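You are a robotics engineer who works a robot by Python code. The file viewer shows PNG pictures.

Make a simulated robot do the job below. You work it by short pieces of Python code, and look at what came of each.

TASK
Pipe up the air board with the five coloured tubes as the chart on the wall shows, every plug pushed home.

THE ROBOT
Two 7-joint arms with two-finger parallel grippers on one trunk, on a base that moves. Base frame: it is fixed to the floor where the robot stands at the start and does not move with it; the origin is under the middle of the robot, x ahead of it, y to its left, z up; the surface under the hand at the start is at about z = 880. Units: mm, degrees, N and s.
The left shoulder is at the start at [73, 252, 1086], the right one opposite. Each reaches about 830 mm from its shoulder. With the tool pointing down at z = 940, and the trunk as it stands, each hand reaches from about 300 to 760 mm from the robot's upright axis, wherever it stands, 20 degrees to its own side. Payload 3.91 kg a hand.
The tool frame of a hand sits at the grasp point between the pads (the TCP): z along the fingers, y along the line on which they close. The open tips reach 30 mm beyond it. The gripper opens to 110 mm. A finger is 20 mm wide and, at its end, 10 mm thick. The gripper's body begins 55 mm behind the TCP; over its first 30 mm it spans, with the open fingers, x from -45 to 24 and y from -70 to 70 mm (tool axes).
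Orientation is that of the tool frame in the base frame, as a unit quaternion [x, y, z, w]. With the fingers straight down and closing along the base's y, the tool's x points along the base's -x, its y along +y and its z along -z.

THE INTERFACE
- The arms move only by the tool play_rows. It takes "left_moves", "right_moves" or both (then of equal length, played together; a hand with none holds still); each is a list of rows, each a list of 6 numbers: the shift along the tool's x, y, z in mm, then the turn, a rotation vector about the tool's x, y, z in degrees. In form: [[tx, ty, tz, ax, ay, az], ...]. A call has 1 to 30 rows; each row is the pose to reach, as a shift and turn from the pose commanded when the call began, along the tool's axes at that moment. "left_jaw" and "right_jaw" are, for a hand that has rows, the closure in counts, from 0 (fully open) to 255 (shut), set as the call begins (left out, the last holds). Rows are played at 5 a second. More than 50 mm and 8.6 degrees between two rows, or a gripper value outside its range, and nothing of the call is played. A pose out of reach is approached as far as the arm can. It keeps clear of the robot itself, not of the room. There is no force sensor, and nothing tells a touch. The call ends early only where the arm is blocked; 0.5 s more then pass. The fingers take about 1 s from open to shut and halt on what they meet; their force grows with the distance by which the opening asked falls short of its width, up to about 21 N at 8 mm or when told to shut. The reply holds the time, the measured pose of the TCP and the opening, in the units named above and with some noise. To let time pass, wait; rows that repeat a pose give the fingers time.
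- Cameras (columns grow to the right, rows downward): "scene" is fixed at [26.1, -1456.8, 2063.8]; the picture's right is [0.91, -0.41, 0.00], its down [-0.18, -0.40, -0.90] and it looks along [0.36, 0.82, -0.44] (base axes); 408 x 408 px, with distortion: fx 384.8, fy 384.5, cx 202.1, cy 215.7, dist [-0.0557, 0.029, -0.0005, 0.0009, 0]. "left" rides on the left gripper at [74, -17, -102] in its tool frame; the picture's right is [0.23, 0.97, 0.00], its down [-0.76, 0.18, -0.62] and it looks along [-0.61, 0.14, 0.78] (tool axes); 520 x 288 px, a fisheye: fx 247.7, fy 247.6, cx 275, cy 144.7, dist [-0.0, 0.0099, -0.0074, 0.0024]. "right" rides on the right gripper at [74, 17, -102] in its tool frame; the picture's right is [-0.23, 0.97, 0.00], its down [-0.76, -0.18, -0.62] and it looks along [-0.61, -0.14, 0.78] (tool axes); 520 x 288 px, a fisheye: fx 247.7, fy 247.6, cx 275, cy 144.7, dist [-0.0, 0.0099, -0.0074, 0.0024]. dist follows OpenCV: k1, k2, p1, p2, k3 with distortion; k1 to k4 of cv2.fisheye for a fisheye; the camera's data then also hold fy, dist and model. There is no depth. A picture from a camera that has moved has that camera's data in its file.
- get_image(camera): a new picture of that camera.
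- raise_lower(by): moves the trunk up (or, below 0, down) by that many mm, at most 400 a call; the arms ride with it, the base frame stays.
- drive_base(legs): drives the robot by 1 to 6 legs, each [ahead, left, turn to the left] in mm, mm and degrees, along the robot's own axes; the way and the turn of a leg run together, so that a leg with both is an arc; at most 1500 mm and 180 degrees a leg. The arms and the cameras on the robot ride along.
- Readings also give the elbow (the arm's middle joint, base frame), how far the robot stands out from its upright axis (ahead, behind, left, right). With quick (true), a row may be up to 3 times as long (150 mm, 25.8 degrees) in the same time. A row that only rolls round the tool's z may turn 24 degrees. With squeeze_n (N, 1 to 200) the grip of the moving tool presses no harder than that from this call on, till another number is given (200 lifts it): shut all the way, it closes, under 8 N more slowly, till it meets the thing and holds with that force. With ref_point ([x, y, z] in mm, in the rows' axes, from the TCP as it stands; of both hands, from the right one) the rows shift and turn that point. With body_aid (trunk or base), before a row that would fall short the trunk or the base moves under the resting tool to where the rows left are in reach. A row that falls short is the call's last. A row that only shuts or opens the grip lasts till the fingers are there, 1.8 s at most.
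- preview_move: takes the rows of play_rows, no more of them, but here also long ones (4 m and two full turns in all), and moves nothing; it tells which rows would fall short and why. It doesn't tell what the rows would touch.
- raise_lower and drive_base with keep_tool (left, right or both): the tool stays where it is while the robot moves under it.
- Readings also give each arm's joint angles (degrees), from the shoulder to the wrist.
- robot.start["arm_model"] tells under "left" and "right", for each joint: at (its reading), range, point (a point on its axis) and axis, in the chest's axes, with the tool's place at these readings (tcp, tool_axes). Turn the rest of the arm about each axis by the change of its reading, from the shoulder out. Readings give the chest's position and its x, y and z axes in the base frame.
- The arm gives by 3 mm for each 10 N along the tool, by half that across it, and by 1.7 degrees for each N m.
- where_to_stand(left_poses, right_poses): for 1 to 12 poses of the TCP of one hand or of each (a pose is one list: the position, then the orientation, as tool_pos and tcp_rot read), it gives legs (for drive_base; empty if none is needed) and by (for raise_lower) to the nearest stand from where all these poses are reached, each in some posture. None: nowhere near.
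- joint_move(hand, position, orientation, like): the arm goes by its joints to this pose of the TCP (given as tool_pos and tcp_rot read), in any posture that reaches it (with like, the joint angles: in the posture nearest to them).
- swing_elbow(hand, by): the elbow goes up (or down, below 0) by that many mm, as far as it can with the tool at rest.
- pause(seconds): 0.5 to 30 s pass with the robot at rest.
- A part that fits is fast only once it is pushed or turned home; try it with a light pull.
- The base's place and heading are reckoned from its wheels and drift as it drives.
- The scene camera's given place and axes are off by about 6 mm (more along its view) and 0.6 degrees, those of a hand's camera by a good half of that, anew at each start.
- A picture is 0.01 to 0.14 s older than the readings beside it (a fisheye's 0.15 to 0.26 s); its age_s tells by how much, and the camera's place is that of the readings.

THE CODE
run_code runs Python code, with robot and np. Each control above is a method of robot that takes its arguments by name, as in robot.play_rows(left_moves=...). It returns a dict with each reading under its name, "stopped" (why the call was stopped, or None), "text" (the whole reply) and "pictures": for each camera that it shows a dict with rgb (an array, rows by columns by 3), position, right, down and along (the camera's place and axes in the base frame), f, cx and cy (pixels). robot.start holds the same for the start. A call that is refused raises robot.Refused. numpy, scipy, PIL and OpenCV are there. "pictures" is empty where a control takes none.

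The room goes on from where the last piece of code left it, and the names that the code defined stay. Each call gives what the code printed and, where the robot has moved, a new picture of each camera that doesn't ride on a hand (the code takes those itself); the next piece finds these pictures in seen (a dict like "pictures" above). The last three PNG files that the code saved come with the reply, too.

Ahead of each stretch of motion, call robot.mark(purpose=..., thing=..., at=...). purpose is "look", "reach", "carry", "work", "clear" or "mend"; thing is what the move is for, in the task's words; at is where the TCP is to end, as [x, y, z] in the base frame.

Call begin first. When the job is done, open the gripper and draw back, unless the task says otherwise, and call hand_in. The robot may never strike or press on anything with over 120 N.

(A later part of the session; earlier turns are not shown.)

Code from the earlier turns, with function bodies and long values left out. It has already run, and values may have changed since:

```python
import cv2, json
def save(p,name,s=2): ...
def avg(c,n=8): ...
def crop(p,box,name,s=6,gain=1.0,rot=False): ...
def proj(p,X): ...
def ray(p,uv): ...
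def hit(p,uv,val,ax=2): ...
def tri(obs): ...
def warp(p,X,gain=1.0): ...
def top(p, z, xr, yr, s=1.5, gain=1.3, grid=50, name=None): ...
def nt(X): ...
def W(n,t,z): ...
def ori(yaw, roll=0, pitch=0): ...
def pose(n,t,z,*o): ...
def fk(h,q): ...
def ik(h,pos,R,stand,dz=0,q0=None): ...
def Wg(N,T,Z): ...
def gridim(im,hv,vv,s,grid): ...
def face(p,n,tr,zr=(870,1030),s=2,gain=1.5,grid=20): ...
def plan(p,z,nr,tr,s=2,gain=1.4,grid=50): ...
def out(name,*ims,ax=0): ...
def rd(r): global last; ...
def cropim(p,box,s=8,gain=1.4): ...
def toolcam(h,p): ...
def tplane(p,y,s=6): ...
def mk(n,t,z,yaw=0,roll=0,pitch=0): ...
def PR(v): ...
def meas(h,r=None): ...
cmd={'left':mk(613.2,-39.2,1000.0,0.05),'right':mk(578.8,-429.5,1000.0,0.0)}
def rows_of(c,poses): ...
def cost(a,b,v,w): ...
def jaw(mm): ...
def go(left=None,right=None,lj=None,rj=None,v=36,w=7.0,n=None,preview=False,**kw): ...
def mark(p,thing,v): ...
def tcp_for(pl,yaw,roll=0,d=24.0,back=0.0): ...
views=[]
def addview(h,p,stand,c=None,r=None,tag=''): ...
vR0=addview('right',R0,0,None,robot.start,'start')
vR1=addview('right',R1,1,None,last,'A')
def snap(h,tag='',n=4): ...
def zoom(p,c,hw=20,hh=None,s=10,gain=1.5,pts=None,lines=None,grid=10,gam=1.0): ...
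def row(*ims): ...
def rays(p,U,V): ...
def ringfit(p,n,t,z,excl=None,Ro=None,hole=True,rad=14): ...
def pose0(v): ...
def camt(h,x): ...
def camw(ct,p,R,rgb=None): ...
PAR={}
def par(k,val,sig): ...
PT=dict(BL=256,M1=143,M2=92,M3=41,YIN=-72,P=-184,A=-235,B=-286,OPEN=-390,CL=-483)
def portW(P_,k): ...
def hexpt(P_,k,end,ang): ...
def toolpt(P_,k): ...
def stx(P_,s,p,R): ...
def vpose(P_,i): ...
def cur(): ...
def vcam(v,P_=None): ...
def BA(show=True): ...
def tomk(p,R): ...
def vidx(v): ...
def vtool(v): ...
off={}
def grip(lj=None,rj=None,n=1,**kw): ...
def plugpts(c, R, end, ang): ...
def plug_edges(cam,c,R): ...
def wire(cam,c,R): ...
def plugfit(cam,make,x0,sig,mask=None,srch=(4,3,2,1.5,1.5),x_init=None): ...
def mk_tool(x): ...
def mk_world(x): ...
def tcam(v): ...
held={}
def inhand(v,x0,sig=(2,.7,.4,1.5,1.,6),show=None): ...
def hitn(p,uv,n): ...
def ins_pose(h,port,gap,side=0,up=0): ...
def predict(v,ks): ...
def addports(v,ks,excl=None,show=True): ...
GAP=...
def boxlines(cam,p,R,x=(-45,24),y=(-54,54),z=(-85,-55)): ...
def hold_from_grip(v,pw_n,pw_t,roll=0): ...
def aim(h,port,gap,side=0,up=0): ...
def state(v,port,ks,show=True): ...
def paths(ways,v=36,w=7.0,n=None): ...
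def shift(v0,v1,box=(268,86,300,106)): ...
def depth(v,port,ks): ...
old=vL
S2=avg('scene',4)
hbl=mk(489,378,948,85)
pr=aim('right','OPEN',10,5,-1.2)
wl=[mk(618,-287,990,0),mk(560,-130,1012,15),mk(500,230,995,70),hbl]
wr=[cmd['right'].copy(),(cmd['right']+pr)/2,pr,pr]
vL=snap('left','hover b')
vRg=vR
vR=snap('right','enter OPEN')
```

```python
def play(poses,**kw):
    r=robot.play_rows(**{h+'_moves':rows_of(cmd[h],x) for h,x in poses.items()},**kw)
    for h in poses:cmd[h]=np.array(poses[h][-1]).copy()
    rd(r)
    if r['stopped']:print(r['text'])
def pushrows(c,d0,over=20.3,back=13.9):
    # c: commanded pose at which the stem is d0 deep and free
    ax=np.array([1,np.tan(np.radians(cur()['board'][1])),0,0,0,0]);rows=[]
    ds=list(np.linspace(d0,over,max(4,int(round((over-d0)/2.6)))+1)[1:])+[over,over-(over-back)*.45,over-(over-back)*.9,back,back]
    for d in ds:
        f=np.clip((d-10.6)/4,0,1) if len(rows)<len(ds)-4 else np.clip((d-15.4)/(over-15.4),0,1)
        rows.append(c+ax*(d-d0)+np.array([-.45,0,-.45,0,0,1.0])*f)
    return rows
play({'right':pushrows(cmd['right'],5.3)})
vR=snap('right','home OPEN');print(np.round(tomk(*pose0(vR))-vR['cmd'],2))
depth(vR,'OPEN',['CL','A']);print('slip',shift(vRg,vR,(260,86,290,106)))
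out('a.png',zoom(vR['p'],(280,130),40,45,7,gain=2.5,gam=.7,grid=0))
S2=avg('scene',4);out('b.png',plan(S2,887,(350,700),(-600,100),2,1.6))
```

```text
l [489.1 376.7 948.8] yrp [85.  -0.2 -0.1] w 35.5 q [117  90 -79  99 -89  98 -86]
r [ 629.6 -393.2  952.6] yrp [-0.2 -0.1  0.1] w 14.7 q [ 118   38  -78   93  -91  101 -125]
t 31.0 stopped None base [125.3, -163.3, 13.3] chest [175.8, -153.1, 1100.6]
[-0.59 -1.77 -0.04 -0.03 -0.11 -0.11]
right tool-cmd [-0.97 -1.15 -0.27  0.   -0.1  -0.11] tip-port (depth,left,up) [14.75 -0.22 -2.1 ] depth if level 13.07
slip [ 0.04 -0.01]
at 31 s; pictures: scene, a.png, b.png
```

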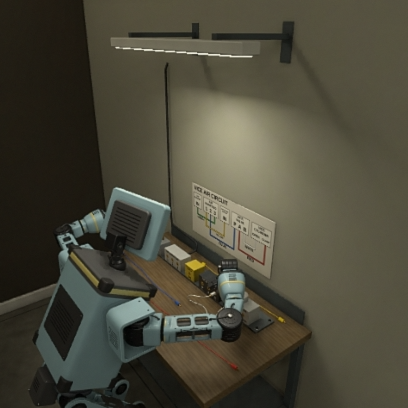

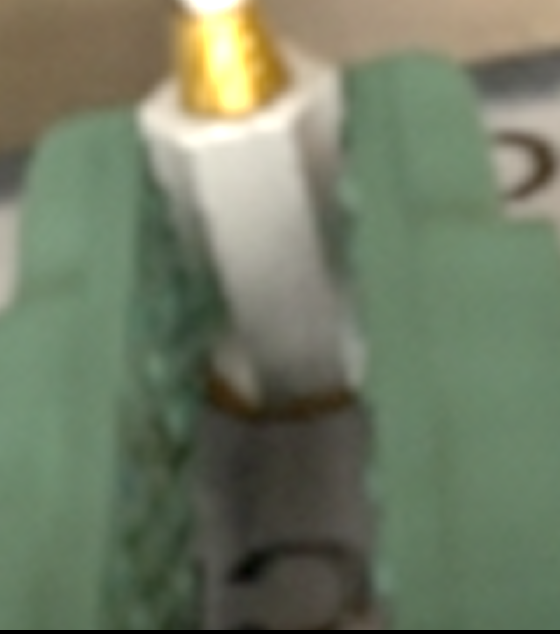

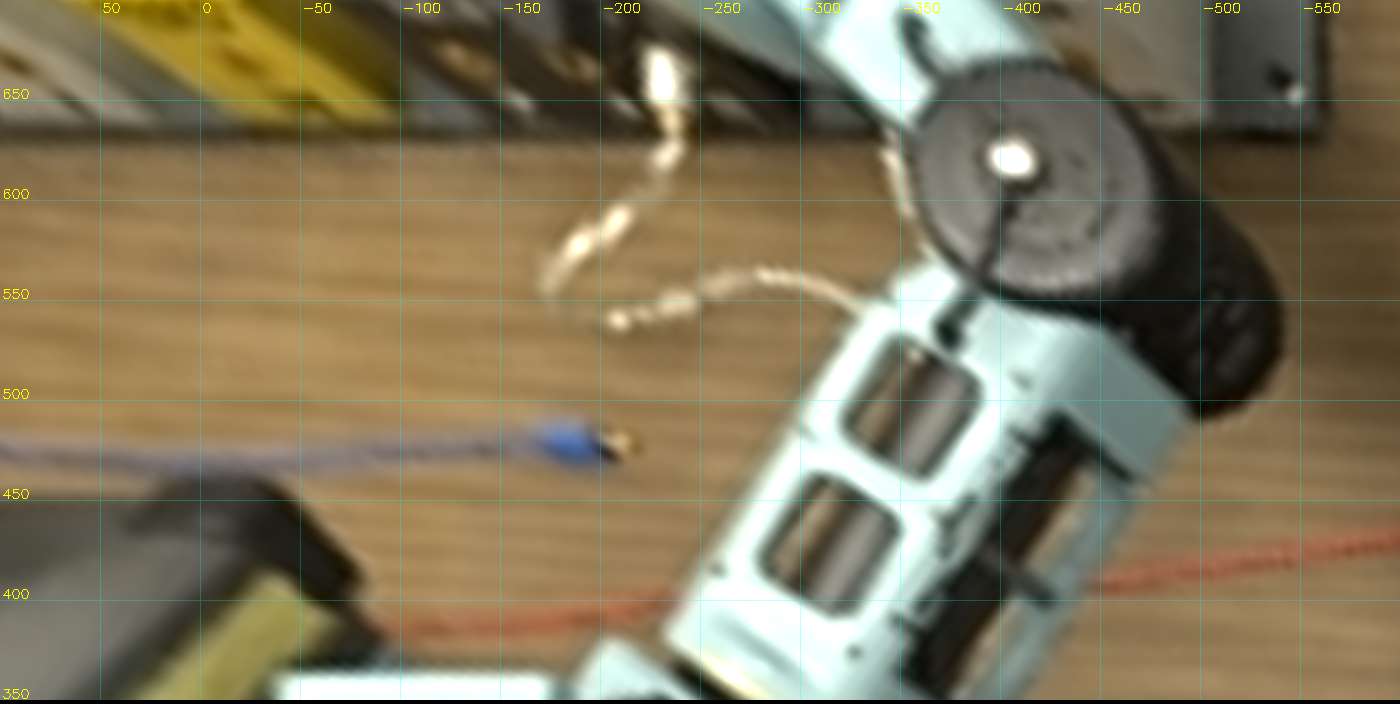

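```python
old=vR
go(right=[cmd['right']+[-1.3,0,0,0,0,0]],n=2)
vR=snap('right','pull OPEN');print(np.round(tomk(*pose0(vR))-vR['cmd'],2))
depth(vR,'OPEN',['CL','A']);print('slip',shift(vRg,vR,(260,86,290,106)),'face shift px',shift(old,vR,(270,141,292,175)))
def findplug(v,n,t,yaw,col=None,s=8):
    cam=vcam(v);z=cur()['hex'][2];x=np.array([n,t,z,yaw,0,0.])
    if col:
        im=np.asarray(v['p']['rgb'],float);r,g,b=im[...,0],im[...,1],im[...,2]
        m={'blue':b>r*1.35+5,'red':r>g*2.0+10,'green':(g>r*1.5+8)&(g>b*1.75),'yellow':(b<g*.42)&(g>r*.75)&(g>60)}[col].astype(np.uint8)
        m=cv2.morphologyEx(m,cv2.MORPH_OPEN,cv2.getStructuringElement(cv2.MORPH_ELLIPSE,(s,s)))
        k,lab,st,ce=cv2.connectedComponentsWithStats(m);c0=proj(cam,W(*x[:3]))
        j=1+np.argmin(np.linalg.norm(ce[1:]-c0,axis=1));x[:2]=nt(hit(cam,ce[j],z+2))[:2]
    best=None
    for dy in (-6,0,6):
        xi=x+[0,0,0,dy,0,0];f=plugfit(cam,mk_world,xi,np.array([4,4,.01,6,.01,.01]));sc=f[1]/(1+5*f[2])
        if best is None or sc>best[0]:best=(sc,f)
    x,nn,e=best[1];print('plug',np.round(x[[0,1,3]],2),nn,round(e,2))
    return x,zoom(cam,proj(cam,W(*x[:3])),30,40,7,lines=wire(cam,*mk_world(x)),grid=0,gain=1.8,gam=.8)
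vL=snap('left','hover b')
bL,im1=findplug(vL,489,378,85,'blue');gL,im2=findplug(vL,295,375,90,'green',5)
bR,im3=findplug(vR0,496,-193,-90,'blue',6)
out('a.png',row(im1,im2,im3))
```

```text
l [489.5 376.6 948.7] yrp [85.  -0.2  0. ] w 35.5 q [117  90 -79  99 -89  98 -86]
r [ 629.6 -393.2  952.5] yrp [-0.2 -0.1  0. ] w 14.7 q [ 118   38  -78   94  -91  101 -125]
t 31.7 stopped None base [125.2, -163.4, 13.3] chest [176.2, -153.1, 1100.6]
right meas-cmd [-0.3 -2.3 -0.4  0.  -0.1 -0. ]
[ 0.4  -1.36 -0.31 -0.03 -0.1  -0.  ]
right tool-cmd [ 0.3  -1.28 -0.33 -0.   -0.11 -0.  ] tip-port (depth,left,up) [14.78 -0.36 -2.13] depth if level 13.08
slip [0.01 0.01] face shift px [ 0.2  -0.06]
plug [492.9  377.49  87.  ] 52 0.36
plug [296.85 364.32  90.07] 54 0.2
plug [ 490.03 -193.28  -89.9 ] 39 0.15
at 32 s; pictures: scene, a.png
```

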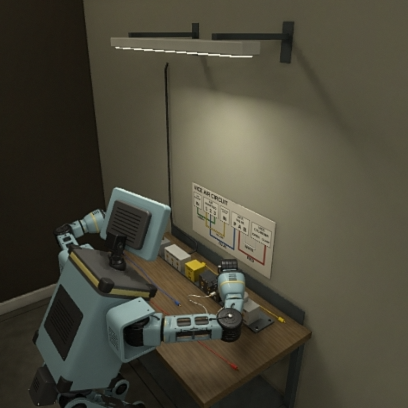

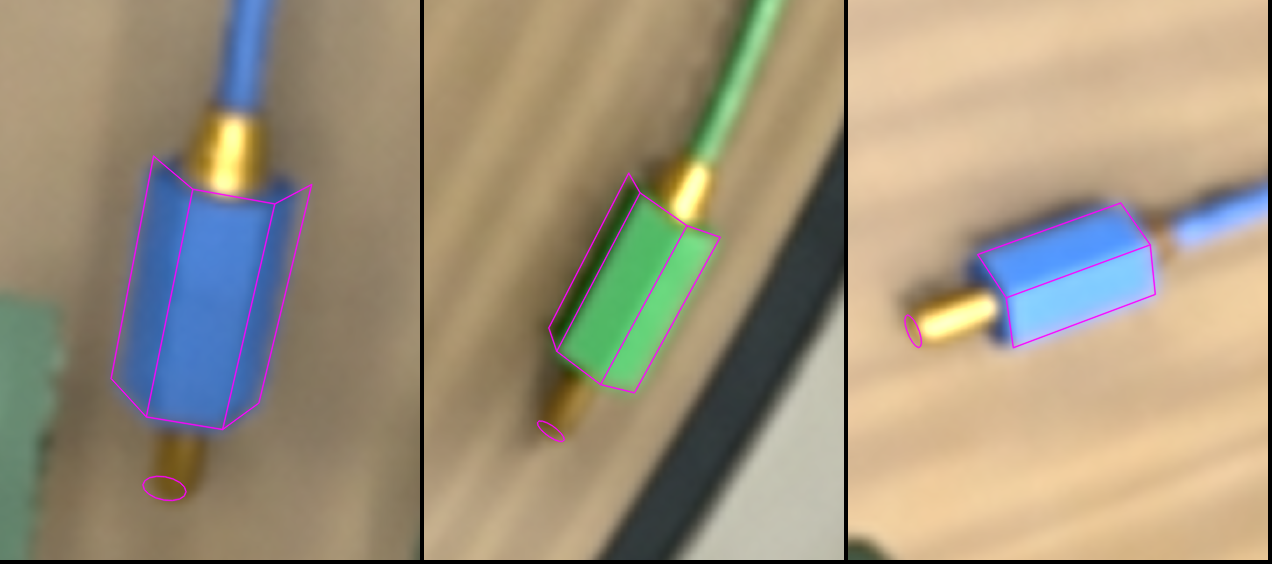

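```python
hbr=mk(490,-195,948,-90)
wr=[mk(618,-390,992,0),mk(555,-305,1002,-42),hbr]
go(right=wr,preview=True)
mark('clear','white tube',wr[0]);grip(rj=36)
mark('reach','blue tube',hbr);go(right=wr,v=40)
vR=snap('right','hover b');vL=snap('left','hover b')
_fp=findplug
def findplug(v,n,t,yaw,col=None,s=8):
    x,_=_fp(v,n,t,yaw,col,s);cam=vcam(v);best=None
    for dy in (-4,-2,0,2,4):
        f=plugfit(cam,mk_world,x+[0,0,0,dy,0,0],np.array([4,4,.01,8,.01,.01]),srch=(2.5,2,1.5,1.5,1.5));sc=f[1]/(1+5*f[2])
        if best is None or sc>best[0]:best=(sc,f)
    x,nn,e=best[1];print(' refined',np.round(x[[0,1,3]],2),nn,round(e,2))
    return x,zoom(cam,proj(cam,W(*x[:3])),30,40,7,lines=wire(cam,*mk_world(x)),grid=0,gain=1.8,gam=.8)
bL,im1=findplug(vL,493,378,89,'blue');bR,im2=findplug(vR,490,-193,-90,'blue')
out('a.png',row(im1,im2));save(vR['p'],'b.png',2)
for v in (vL,vR):print(np.round(vtool(v)-v['cmd'],2))
```

```text
21 rows: every row is in reach
l [489.2 376.8 948.7] yrp [85.  -0.2 -0.1] w 35.5 q [117  90 -79  99 -89  98 -86]
r [ 629.6 -391.4  952.8] yrp [-0.2 -0.1 -0.1] w 35.8 q [ 118   38  -78   94  -91  101 -124]
t 32.3 stopped None base [125.1, -163.3, 13.3] chest [175.8, -153.0, 1100.6]
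left meas-cmd [ 0.2 -1.2  0.7  0.  -0.2  0.1]
right meas-cmd [-0.3 -0.4 -0.1  0.  -0.1  0.1]
l [489.2 376.8 948.7] yrp [85.  -0.2 -0.1] w 35.5 q [117  90 -79  99 -89  98 -86]
r [ 490.8 -194.9  948.5] yrp [-89.8  -0.   -0.2] w 35.8 q [126  16 -88 109 -83  92   3]
t 36.4 stopped None base [125.1, -163.4, 13.3] chest [174.8, -152.3, 1100.8]
right meas-cmd [ 0.8  0.1  0.5  0.2 -0.   0.2]
plug [492.41 377.85  88.15] 50 0.38
 refined [492.39 377.88  87.58] 49 0.36
plug [ 488.68 -196.82  -90.66] 46 0.25
 refined [ 488.68 -196.82  -90.86] 46 0.24
[ 0.12 -1.39  0.44  0.09 -0.18  0.07]
[ 0.48  0.31  0.28  0.06 -0.03  0.2 ]
at 36 s; pictures: scene, a.png, b.png
```

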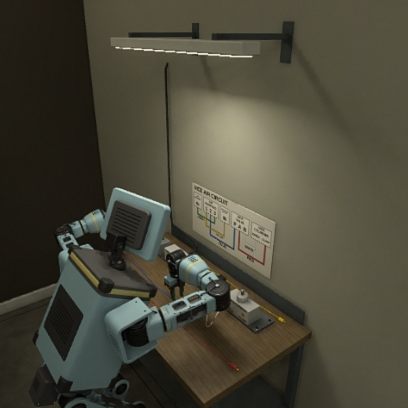

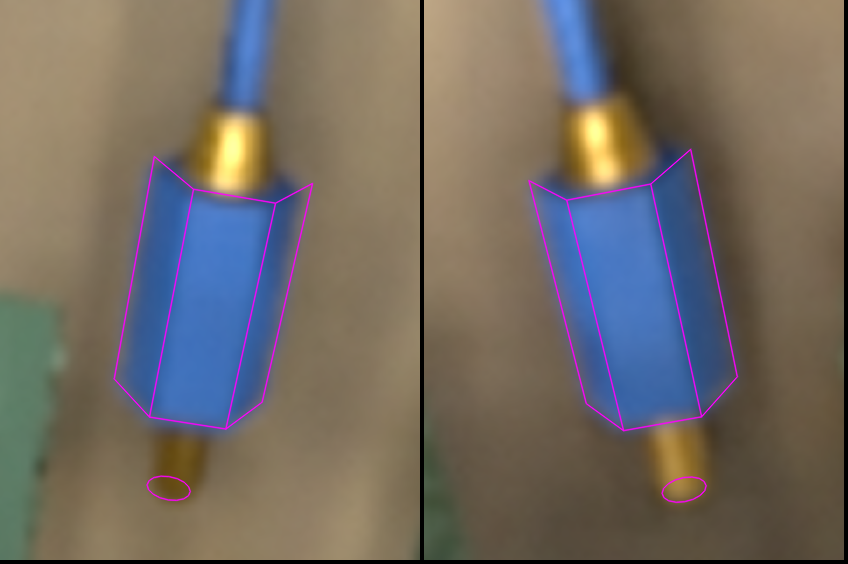

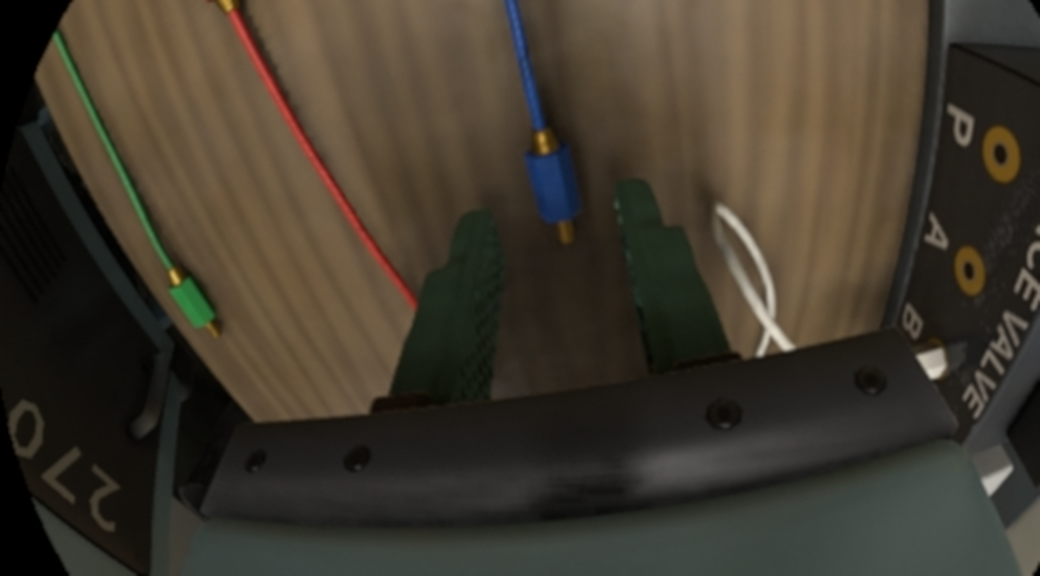

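```python
def grasp_pose(x,v,zt=910.7,back=2,yaw=None):
    o=vtool(v)-v['cmd'];g=tcp_for((x[0],x[1],0),x[3] if yaw is None else yaw,0,0,back);g[2]=zt;g[:2]-=o[:2]*.7;g[2]-=o[2]*.5;return g
gR,_=findplug(vR,297,-199,-90,'green',5)
gl=grasp_pose(bL,vL,yaw=88.3);gr=grasp_pose(bR,vR);print(gl,gr)
mark('reach','blue tube',gl)
DW=0;go([gl],[gr],lj=28,rj=28,n=6);DW=1
grip(0,0)
vL=snap('left','grip b');vR=snap('right','grip b')
ims=[];gripv={}
for v,x in ((vL,bL),(vR,bR)):
    print(np.round(vtool(v)-v['cmd'],2))
    held[v['h']],im=hold_from_grip(v,x[0],x[1]);ims.append(im);gripv[v['h']]=v
out('a.png',row(*ims))
```

```text
plug [ 293.68 -210.84  -91.03] 54 0.22
 refined [ 293.67 -210.84  -90.66] 54 0.22
[492.2445819  376.85904106 910.47834633  88.3          0.
   0.        ] [ 488.3704376  -195.03222289  910.55847992  -90.86446469    0.
    0.        ]
l [493.9 376.  910.5] yrp [88.4  0.   0. ] w 27.4 q [113  90 -81  99 -90  92 -82]
r [ 488.9 -194.8  910.2] yrp [-90.3  -0.1  -0.2] w 27.9 q [123  16 -91 110 -88  89   4]
t 37.7 stopped None base [125.1, -163.4, 13.3] chest [174.9, -152.2, 1100.8]
left meas-cmd [ 1.6 -0.9  0.   0.1  0.  -0. ]
right meas-cmd [ 0.5  0.2 -0.4  0.5 -0.1  0.2]
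l [493.5 376.1 910.3] yrp [88.4  0.   0. ] w 14.7 q [113  90 -81  99 -90  92 -82]
r [ 488.7 -194.9  910.2] yrp [-90.9  -0.   -0.2] w 14.8 q [123  16 -91 110 -88  89   5]
t 38.3 stopped None base [125.1, -163.4, 13.3] chest [174.8, -152.2, 1100.8]
left meas-cmd [ 1.2 -0.8 -0.2  0.1  0.  -0. ]
right meas-cmd [ 0.4  0.2 -0.4 -0.  -0.   0.2]
[ 0.4  -0.6   0.14  0.06 -0.04  0.05]
left in hand [-3.37  0.23 26.46 -0.11 -0.14 -0.24] 28 0.27
[ 0.74  0.83 -0.14 -0.12 -0.03  0.16]
right in hand [-1.95 -0.4  26.16 -0.37  0.79  1.76] 36 0.31
at 38 s; pictures: scene, a.png
```

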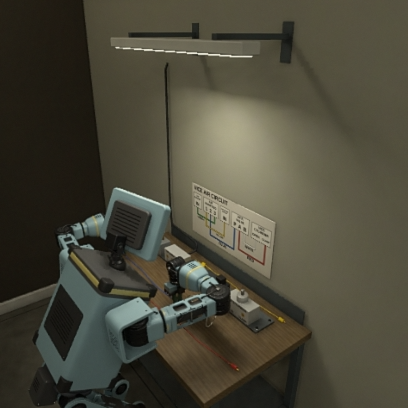

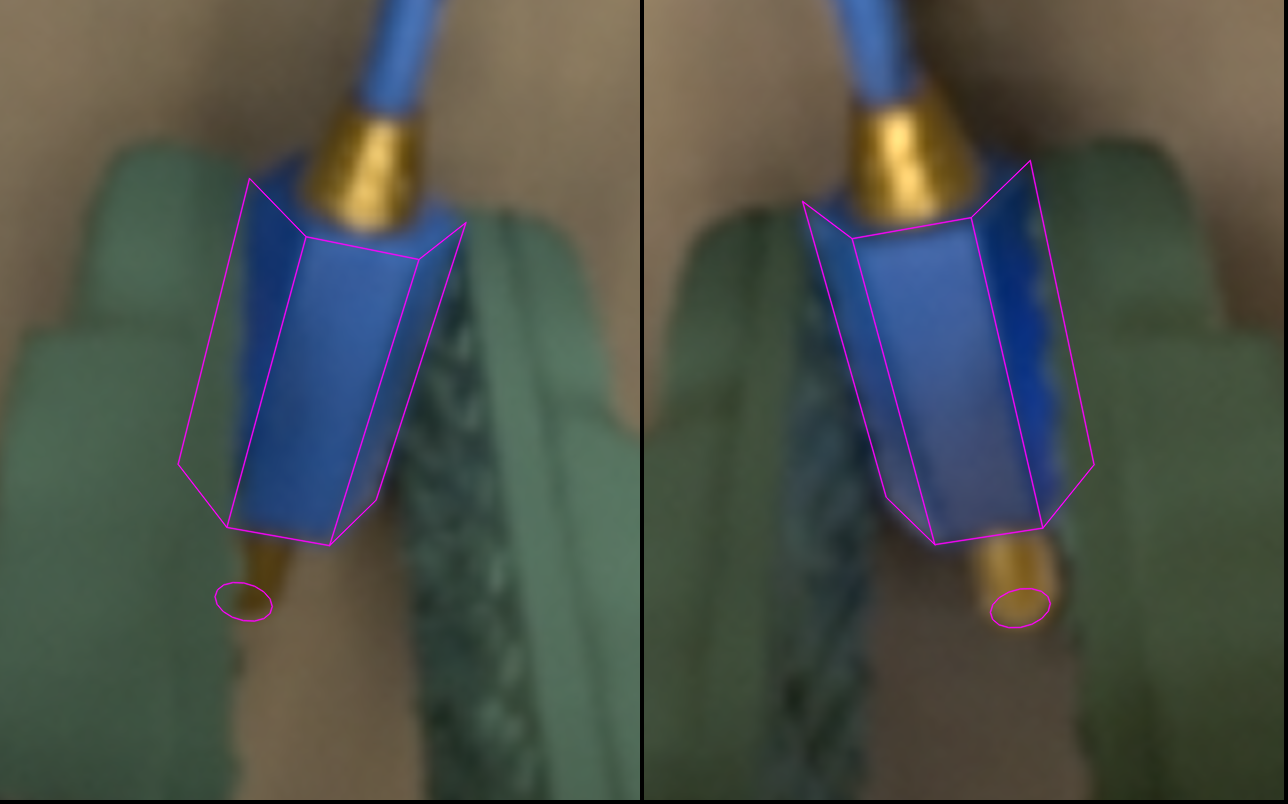

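```python
print(cur()['hex'],cur()['board'])
HY={'left':(0.35,0.3),'right':(-0.5,-0.1)}
def hold_from_grip(v,pw_n,pw_t,roll=0):
    p,R=vpose(cur(),vidx(v));pw=R.inv().apply(W(pw_n,pw_t,883.46)-p);y,yw=HY[v['h']]
    print('prior',np.round(pw,2))
    return inhand(v,[pw[0],y,pw[2],yw,0,roll],sig=(2,.15,.05,.2,.2,5))
for v,x in ((vL,bL),(vR,bR)):held[v['h']],im=hold_from_grip(v,x[0],x[1])
UP=-1.9
off['left']=np.array([-.5,-.3,-.5,0,0,0]);off['right']=np.array([-.8,-.8,0,0,0,0])
pl=aim('left','M2',12,-8,UP);pr=aim('right','P',12,6,UP)
wl=[mk(492,362,940,80),mk(500,270,1015,50),mk(560,130,1025,12),pl]
wr=[mk(489,-192,938,-82),mk(505,-178,1005,-50),mk(565,-175,1015,-12),pr]
go(wl,wr,preview=True)
mark('carry','blue tube',pl);go(wl,wr,v=32,w=6.5)
vL=snap('left','pre M2');vR=snap('right','pre P')
save(vL['p'],'a.png',3);save(vR['p'],'b.png',3)
print(shift(gripv['left'],vL),shift(gripv['right'],vR,(260,86,290,106)))
```

```text
[ 26.66540764   8.25332095 884.1528896 ] [ 6.45236937e+02 -3.01269714e-01  9.28242899e+02]
prior [-1.59  0.32 27.16]
left in hand [-3.860e+00  3.600e-01  2.716e+01  2.600e-01 -2.000e-02 -4.600e-01] 28 0.27
prior [-2.55 -0.37 26.97]
right in hand [-2.810e+00 -5.300e-01  2.696e+01 -1.800e-01  2.000e-02  1.180e+00] 33 0.29
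19 rows: every row is in reach
l [604.5  76.3 954.1] yrp [-0.7  0.   0. ] w 14.7 q [ 118   49  -79  100  -90  100 -129]
r [ 604.2 -180.9  953.2] yrp [-0.2  0.   0. ] w 14.8 q [ 122    9  -84   82  -89   96 -107]
t 42.6 stopped None base [125.1, -163.4, 13.3] chest [173.4, -152.6, 1106.0]
left meas-cmd [-0.1 -0.1  0.1 -0.1  0.  -0. ]
right meas-cmd [-0.3 -1.2 -0.1 -0.1  0.  -0. ]
[-0.67 -0.06] [ 0.29 -0.07]
at 43 s; pictures: scene, a.png, b.png
```

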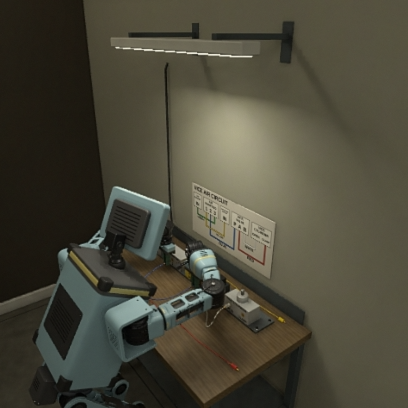

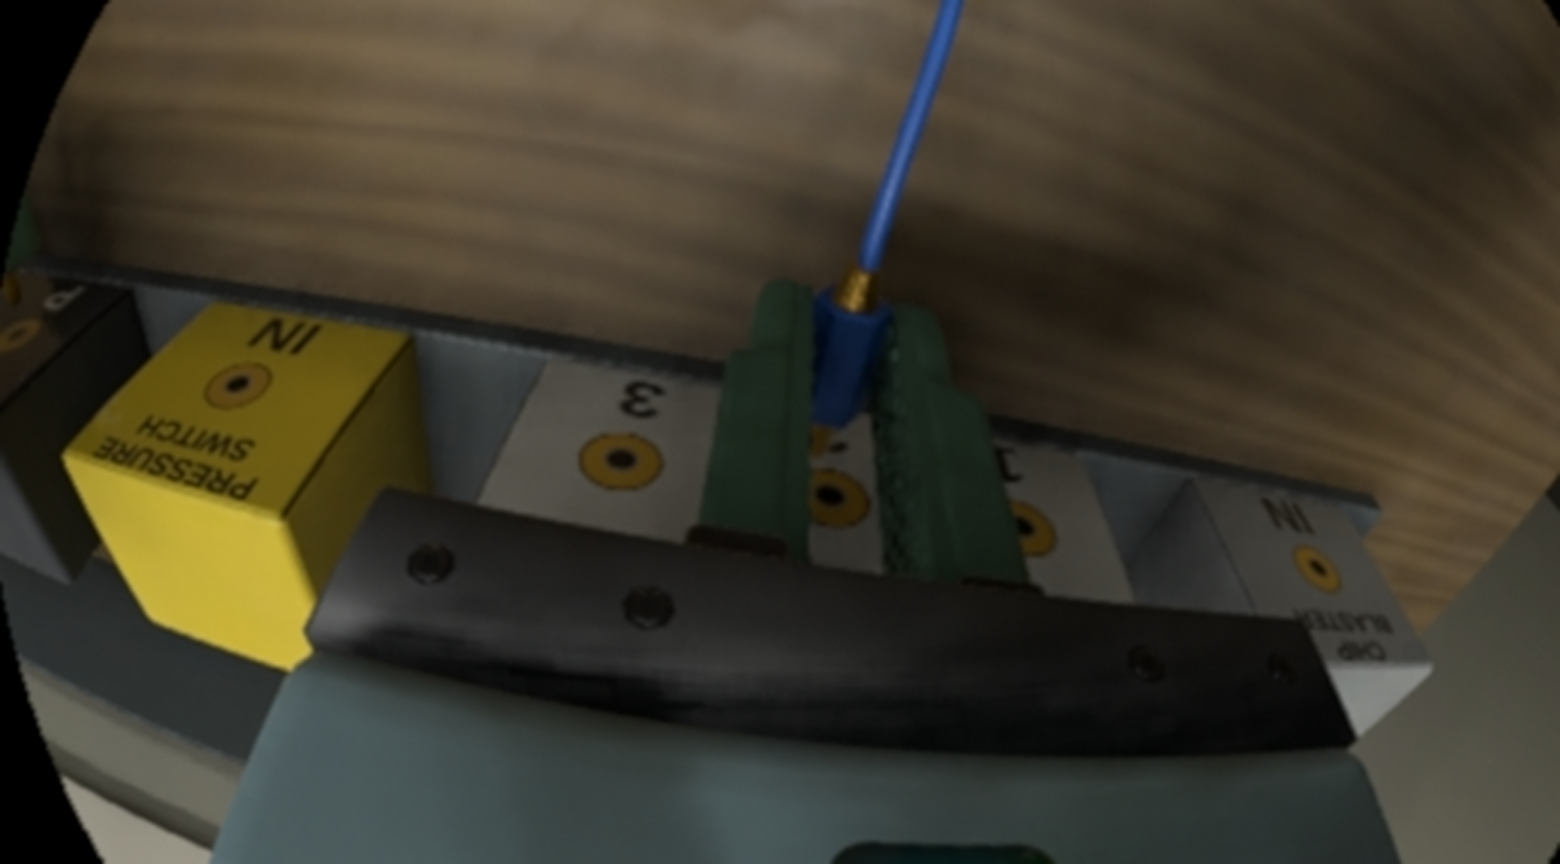

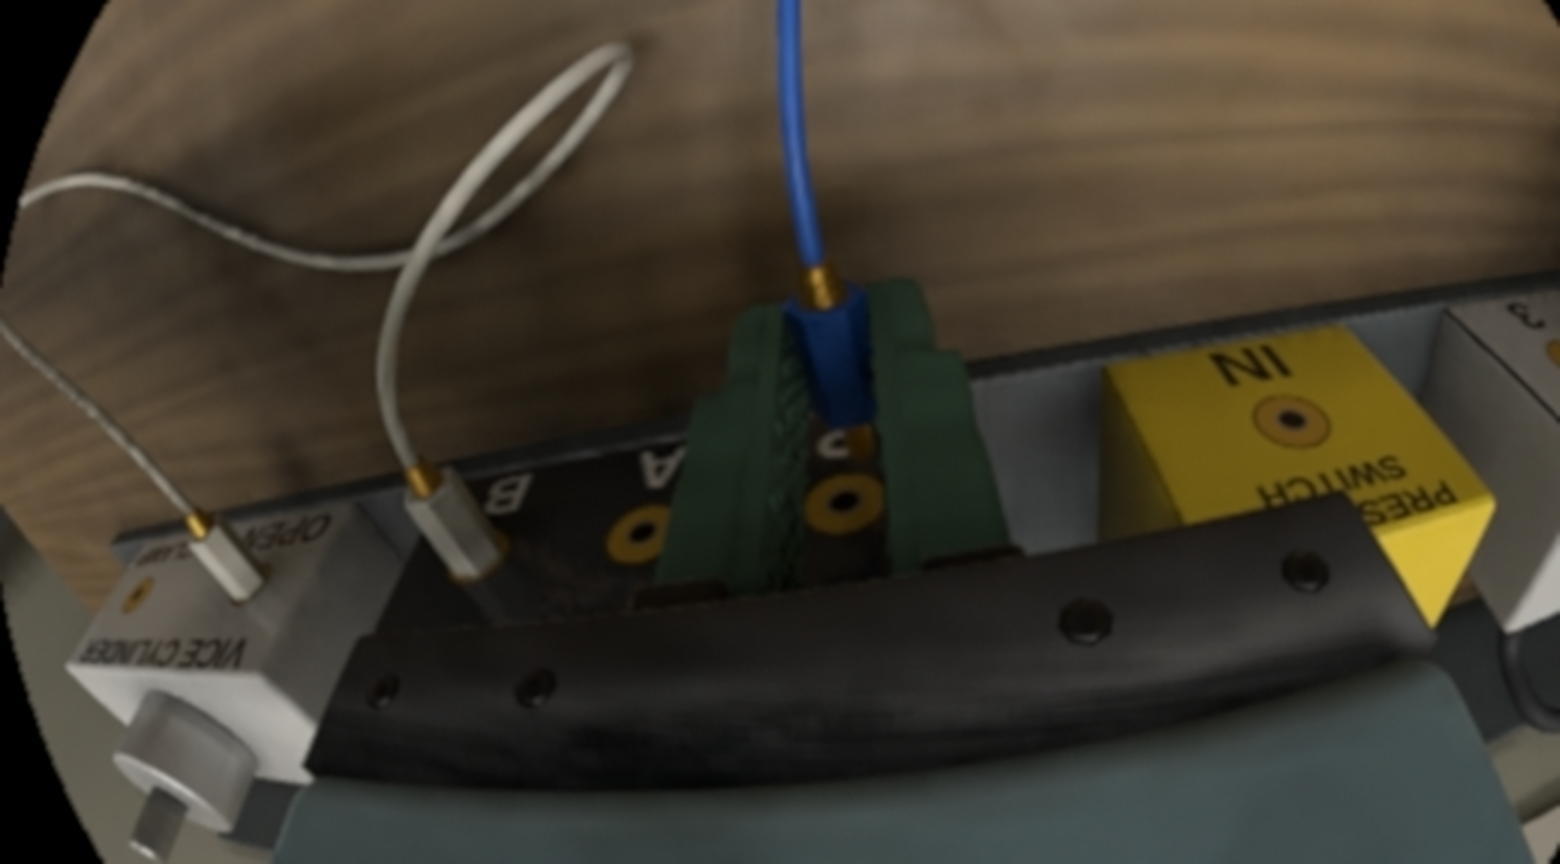

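```python
addports(vL,['YIN','M3','BL']);addports(vL,['M2'],GAP['left'])
addports(vR,['YIN','CL']);addports(vR,['P'],GAP['right']);addports(vR,['A'],lambda U,V:U>219-(V-178)*.2)
BA(False);print(np.round(cur()['board'],2),{k:round(cur()['t'+k][0],1) for k in PT})
for v in (vL,vR):off[v['h']]=vtool(v)-v['cmd'];print(np.round(off[v['h']],2))
pre={'left':vL,'right':vR}
SB={'left':(268,86,300,106),'right':(260,86,290,106)}
def enter(h,k,u=UP):return [aim(h,k,5,0,u),aim(h,k,1,0,u),aim(h,k,-6,0,u)]
mark('work','blue tube plugs into manifold 2 and vice valve P',aim('left','M2',-15.4,0,UP))
go(enter('left','M2'),enter('right','P'),n=8)
vL=snap('left','enter M2');vR=snap('right','enter P')
dL=depth(vL,'M2',['YIN','M3','BL']);dR=depth(vR,'P',['YIN','CL'])
for v in (vL,vR):print('slip',shift(pre[v['h']],v,SB[v['h']]))
def near():out('a.png',row(*[zoom(v['p'],(280,130),40,45,7,gain=2.5,gam=.7,grid=0) for v in (vL,vR)]))
near()
```

```text
left YIN [ 78.78 127.57] d [-1.58 -2.11] [11.44  3.13] 4.7
left M3 [206.54 152.74] d [-1.91 -1.36] [10.46  3.23] 4.7
left BL [438.89 188.83] d [-1.92  0.33] [9.75 2.86] 3.2
left M2 [276.08 164.85] d [-2.1  -0.88] [10.41  3.21] 3.2
right YIN [430.25 139.49] d [-1.01 -0.21] [11.06  3.2 ] 4.7
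right CL [ 45.3  197.75] d [-0.28 -0.27] [10.29  2.64] 2.0
right P [281.05 166.87] d [-0.9  -0.15] [9.65 3.36] 2.5
right A [213.72 177.14] d [-0.85 -0.28] [9.65 3.27] 2.3
[ 6.4487e+02 -2.8000e-01  9.2865e+02] {'BL': np.float64(243.2), 'M1': np.float64(133.1), 'M2': np.float64(83.4), 'M3': np.float64(33.2), 'YIN': np.float64(-77.2), 'P': np.float64(-187.4), 'A': np.float64(-237.5), 'B': np.float64(-287.5), 'OPEN': np.float64(-392.5), 'CL': np.float64(-482.6)}
[-0.02  0.51  0.16  0.12 -0.1  -0.02]
[-0.08 -0.62 -0.27 -0.07  0.01 -0.04]
l [620.8  83.  953.6] yrp [-0.7  0.1  0.2] w 14.7 q [ 118   47  -79   96  -90  100 -132]
r [ 619.8 -187.7  953.7] yrp [-0.2  0.   0.2] w 14.8 q [ 122    9  -84   78  -89   96 -110]
t 44.5 stopped None base [125.1, -163.4, 13.3] chest [173.2, -152.5, 1106.0]
left meas-cmd [-0.9  0.3 -0.2 -0.1  0.1 -0.2]
right meas-cmd [-1.7 -1.6 -0.3 -0.1  0.  -0.2]
left tool-cmd [-1.55  0.39 -0.24 -0.06  0.09 -0.18] tip-port (depth,left,up) [ 4.35  0.14 -2.43] depth if level 2.4
right tool-cmd [-1.46 -0.79 -0.2  -0.1  -0.02 -0.19] tip-port (depth,left,up) [ 4.57 -0.16 -1.99] depth if level 2.97
slip [0.01 0.01]
slip [0.   0.01]
at 45 s; pictures: scene, a.png
```

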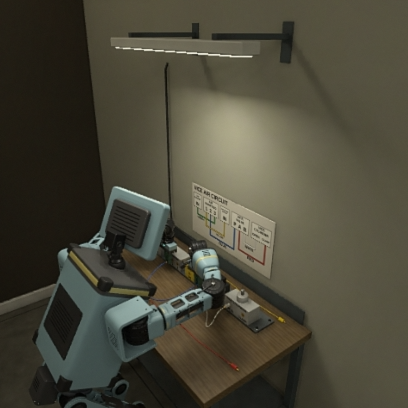

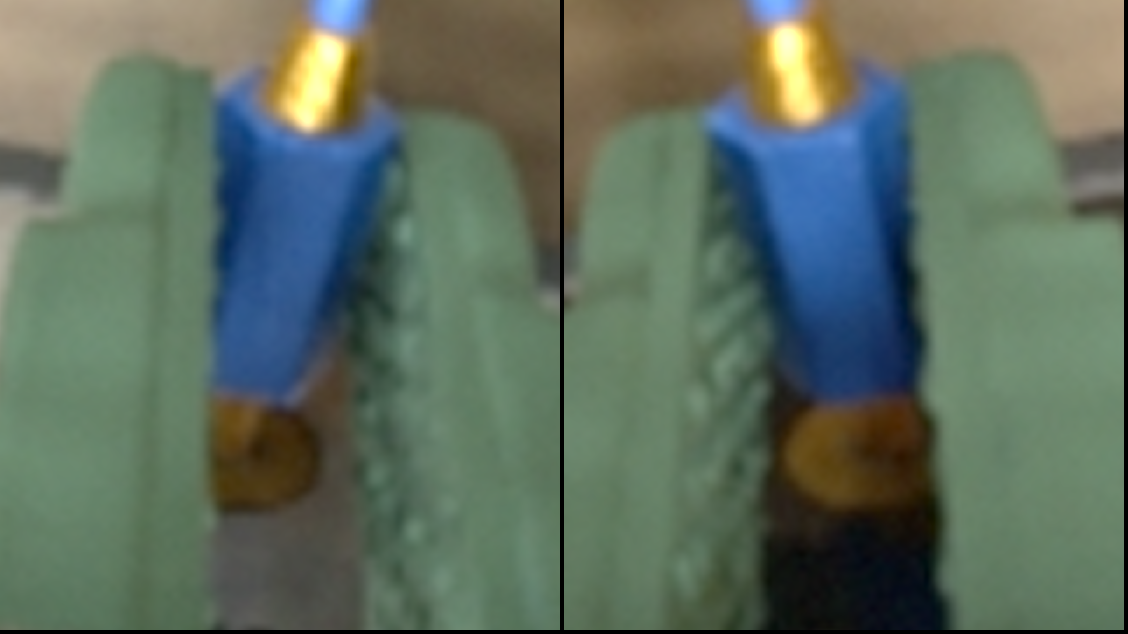

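```python
a=pushrows(cmd['left']+[0,0,.2,0,0,0],5.2,20.8,13.2);b=pushrows(cmd['right'],5.2,20.6,12.8);print(len(a),len(b))
play({'left':a,'right':b})
vL=snap('left','home M2');vR=snap('right','home P')
dL=depth(vL,'M2',['YIN','M3','BL']);dR=depth(vR,'P',['YIN','CL'])
for v in (vL,vR):print('slip',shift(pre[v['h']],v,SB[v['h']]))
near()
```

```text
11 11
l [631.5  81.9 954.3] yrp [-0.7  0.1 -0.1] w 14.7 q [ 118   46  -79   94  -91  100 -133]
r [ 631.2 -188.4  955.4] yrp [-0.3 -0.1  0. ] w 14.8 q [ 122    8  -84   75  -90   96 -112]
t 47.0 stopped None base [125.3, -163.4, 13.2] chest [175.2, -152.1, 1107.2]
left tool-cmd [ 1.18  0.21 -0.46 -0.06  0.17  0.12] tip-port (depth,left,up) [15.35  0.27 -2.49] depth if level 13.35
right tool-cmd [ 1.07 -1.05  0.04 -0.14 -0.2  -0.05] tip-port (depth,left,up) [14.82 -0.45 -1.92] depth if level 13.28
slip [0.01 0.01]
slip [0.01 0.01]
at 47 s; pictures: scene, a.png
```

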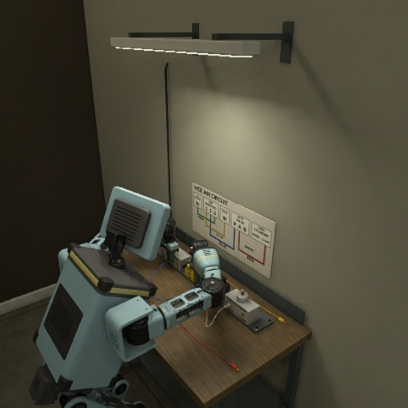

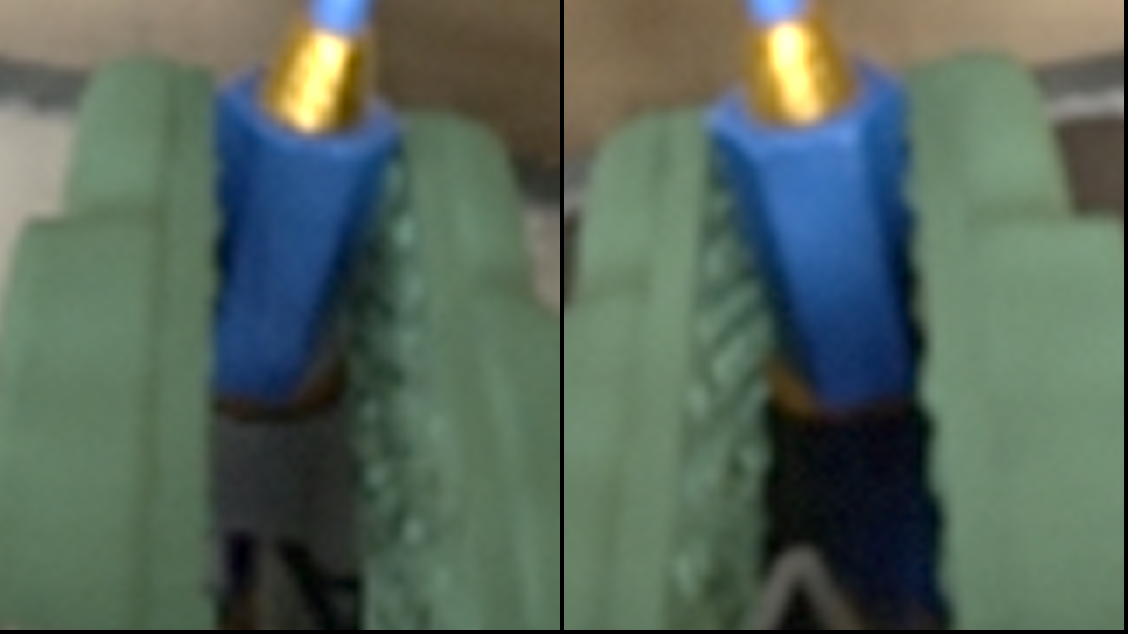

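```python
rR,im1=findplug(vR1,450,-657,-85,'red',5)
vh=[v for v in views if v['tag']=='hover b' and v['h']=='right'][-1];c=vcam(vh)
print(nt(hit(c,(116,4),884)),nt(hit(c,(135,35),881)))
S2=avg('scene',6);out('a.png',plan(S2,887,(250,700),(-720,200),1.8,1.6))
hl=mk(395,-76,948,93);hr=mk(rR[0],rR[1]+2,948,rR[3])
wl=[mk(618,83,992,0),mk(520,20,1005,40),hl];wr=[mk(616,-189,992,0),mk(540,-430,1010,-38),hr]
go(wl,wr,preview=True)
```

```text
plug [ 445.46 -649.08  -95.2 ] 40 0.39
 refined [ 444.16 -649.02  -84.79] 54 0.34
[395.04551536 -98.26201616 884.        ] [ 398.75026594 -126.37522811  881.        ]
21 rows: every row is in reach
at 47 s; pictures: scene, a.png
```

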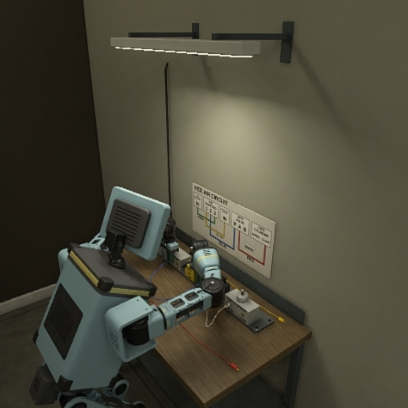

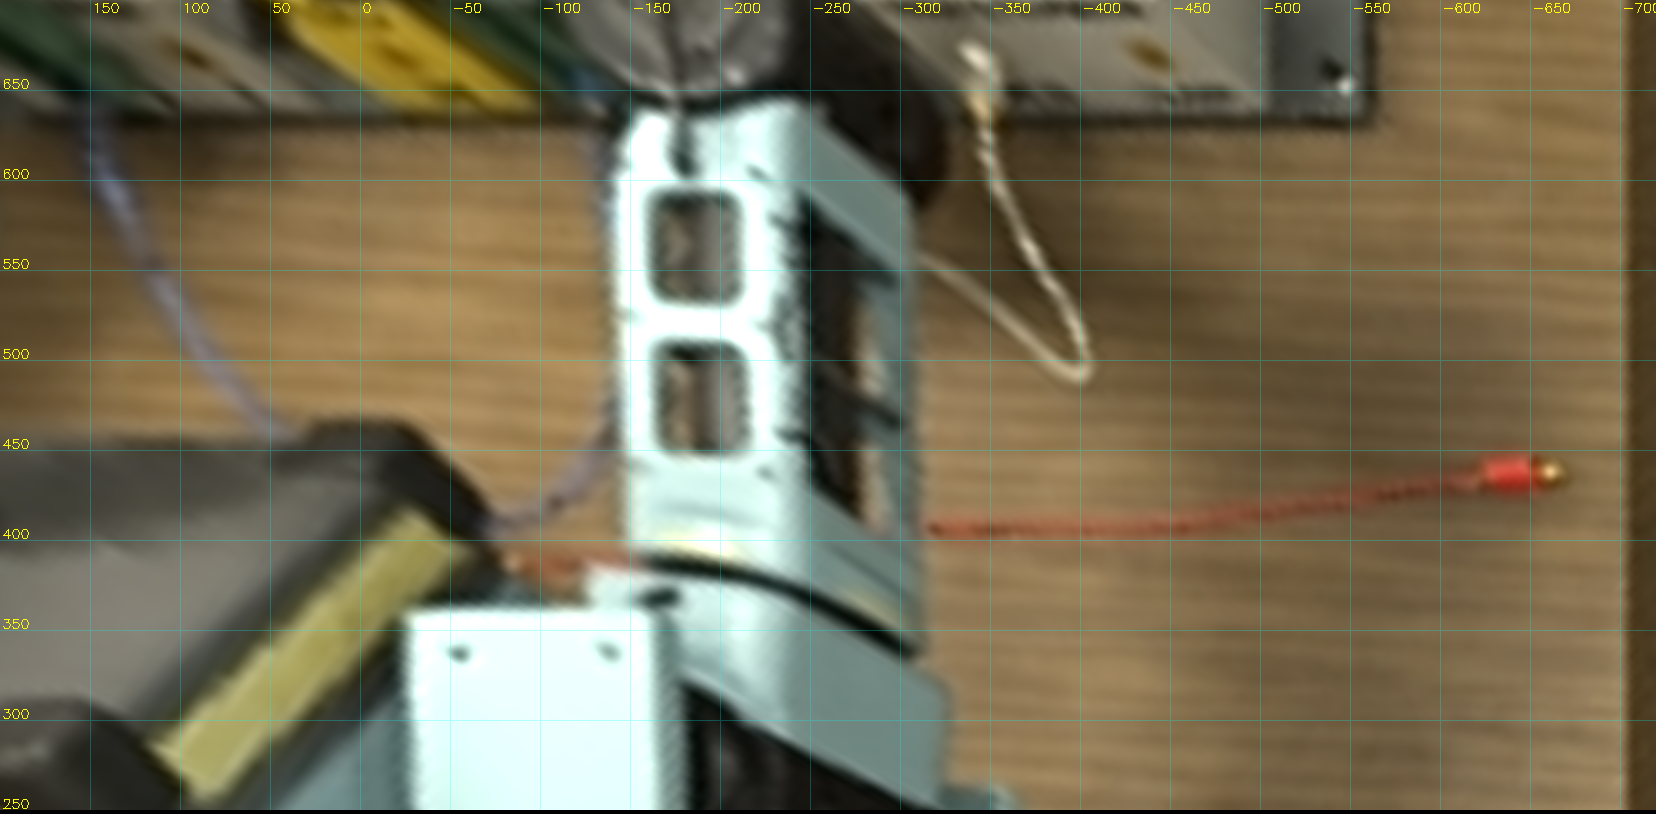

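```python
hl=mk(393,-78,946,94);wl[-1]=hl
mark('clear','blue tube',wl[0]);grip(34,34)
mark('reach','red tube',hl);go(wl,wr,v=40)
vL=snap('left','hover r');vR=snap('right','hover r')
rL,im1=findplug(vL,393,-77,94,'red');rR,im2=findplug(vR,rR[0],rR[1],rR[3],'red')
out('a.png',row(im1,im2));save(vL['p'],'b.png',3)
out('c.png',plan(vcam(vL),879.5,(360,460),(-140,-20),7,1.6,10))
for v in (vL,vR):print(np.round(vtool(v)-v['cmd'],2))
```

```text
l [630.   81.6 955.3] yrp [-0.7  0.1 -0.1] w 33.5 q [ 118   46  -79   94  -91  100 -133]
r [ 628.8 -185.8  954.8] yrp [-0.3 -0.1  0. ] w 33.6 q [ 122    8  -84   76  -90   96 -112]
t 47.7 stopped None base [125.1, -163.4, 13.3] chest [174.3, -153.0, 1106.4]
left meas-cmd [ 0.2 -1.   1.3 -0.1  0.1  0.1]
right meas-cmd [-0.3  0.4  0.8 -0.2 -0.1 -0. ]
l [394.5 -78.7 945.3] yrp [93.8  0.   0. ] w 33.5 q [123  34 -84 138 -83  93  18]
r [ 444.3 -648.3  947.2] yrp [-84.6  -0.1   0.2] w 33.6 q [116  93 -78 122 -85  96 -66]
t 52.2 stopped None base [125.1, -163.4, 13.3] chest [174.3, -152.7, 1106.6]
left meas-cmd [ 1.5 -0.7 -0.7 -0.2  0.  -0. ]
right meas-cmd [ 0.1 -1.3 -0.8  0.2 -0.1 -0.2]
plug [393.42 -78.08  93.16] 54 0.34
 refined [393.42 -78.11  93.19] 54 0.34
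plug [ 444.14 -649.22  -83.21] 53 0.36
 refined [ 444.13 -649.22  -83.17] 53 0.36
[ 1.02 -0.38 -1.   -0.09 -0.03  0.05]
[ 0.78 -1.47 -0.39  0.18 -0.1  -0.14]
at 52 s; pictures: scene, a.png, b.png, c.png
```

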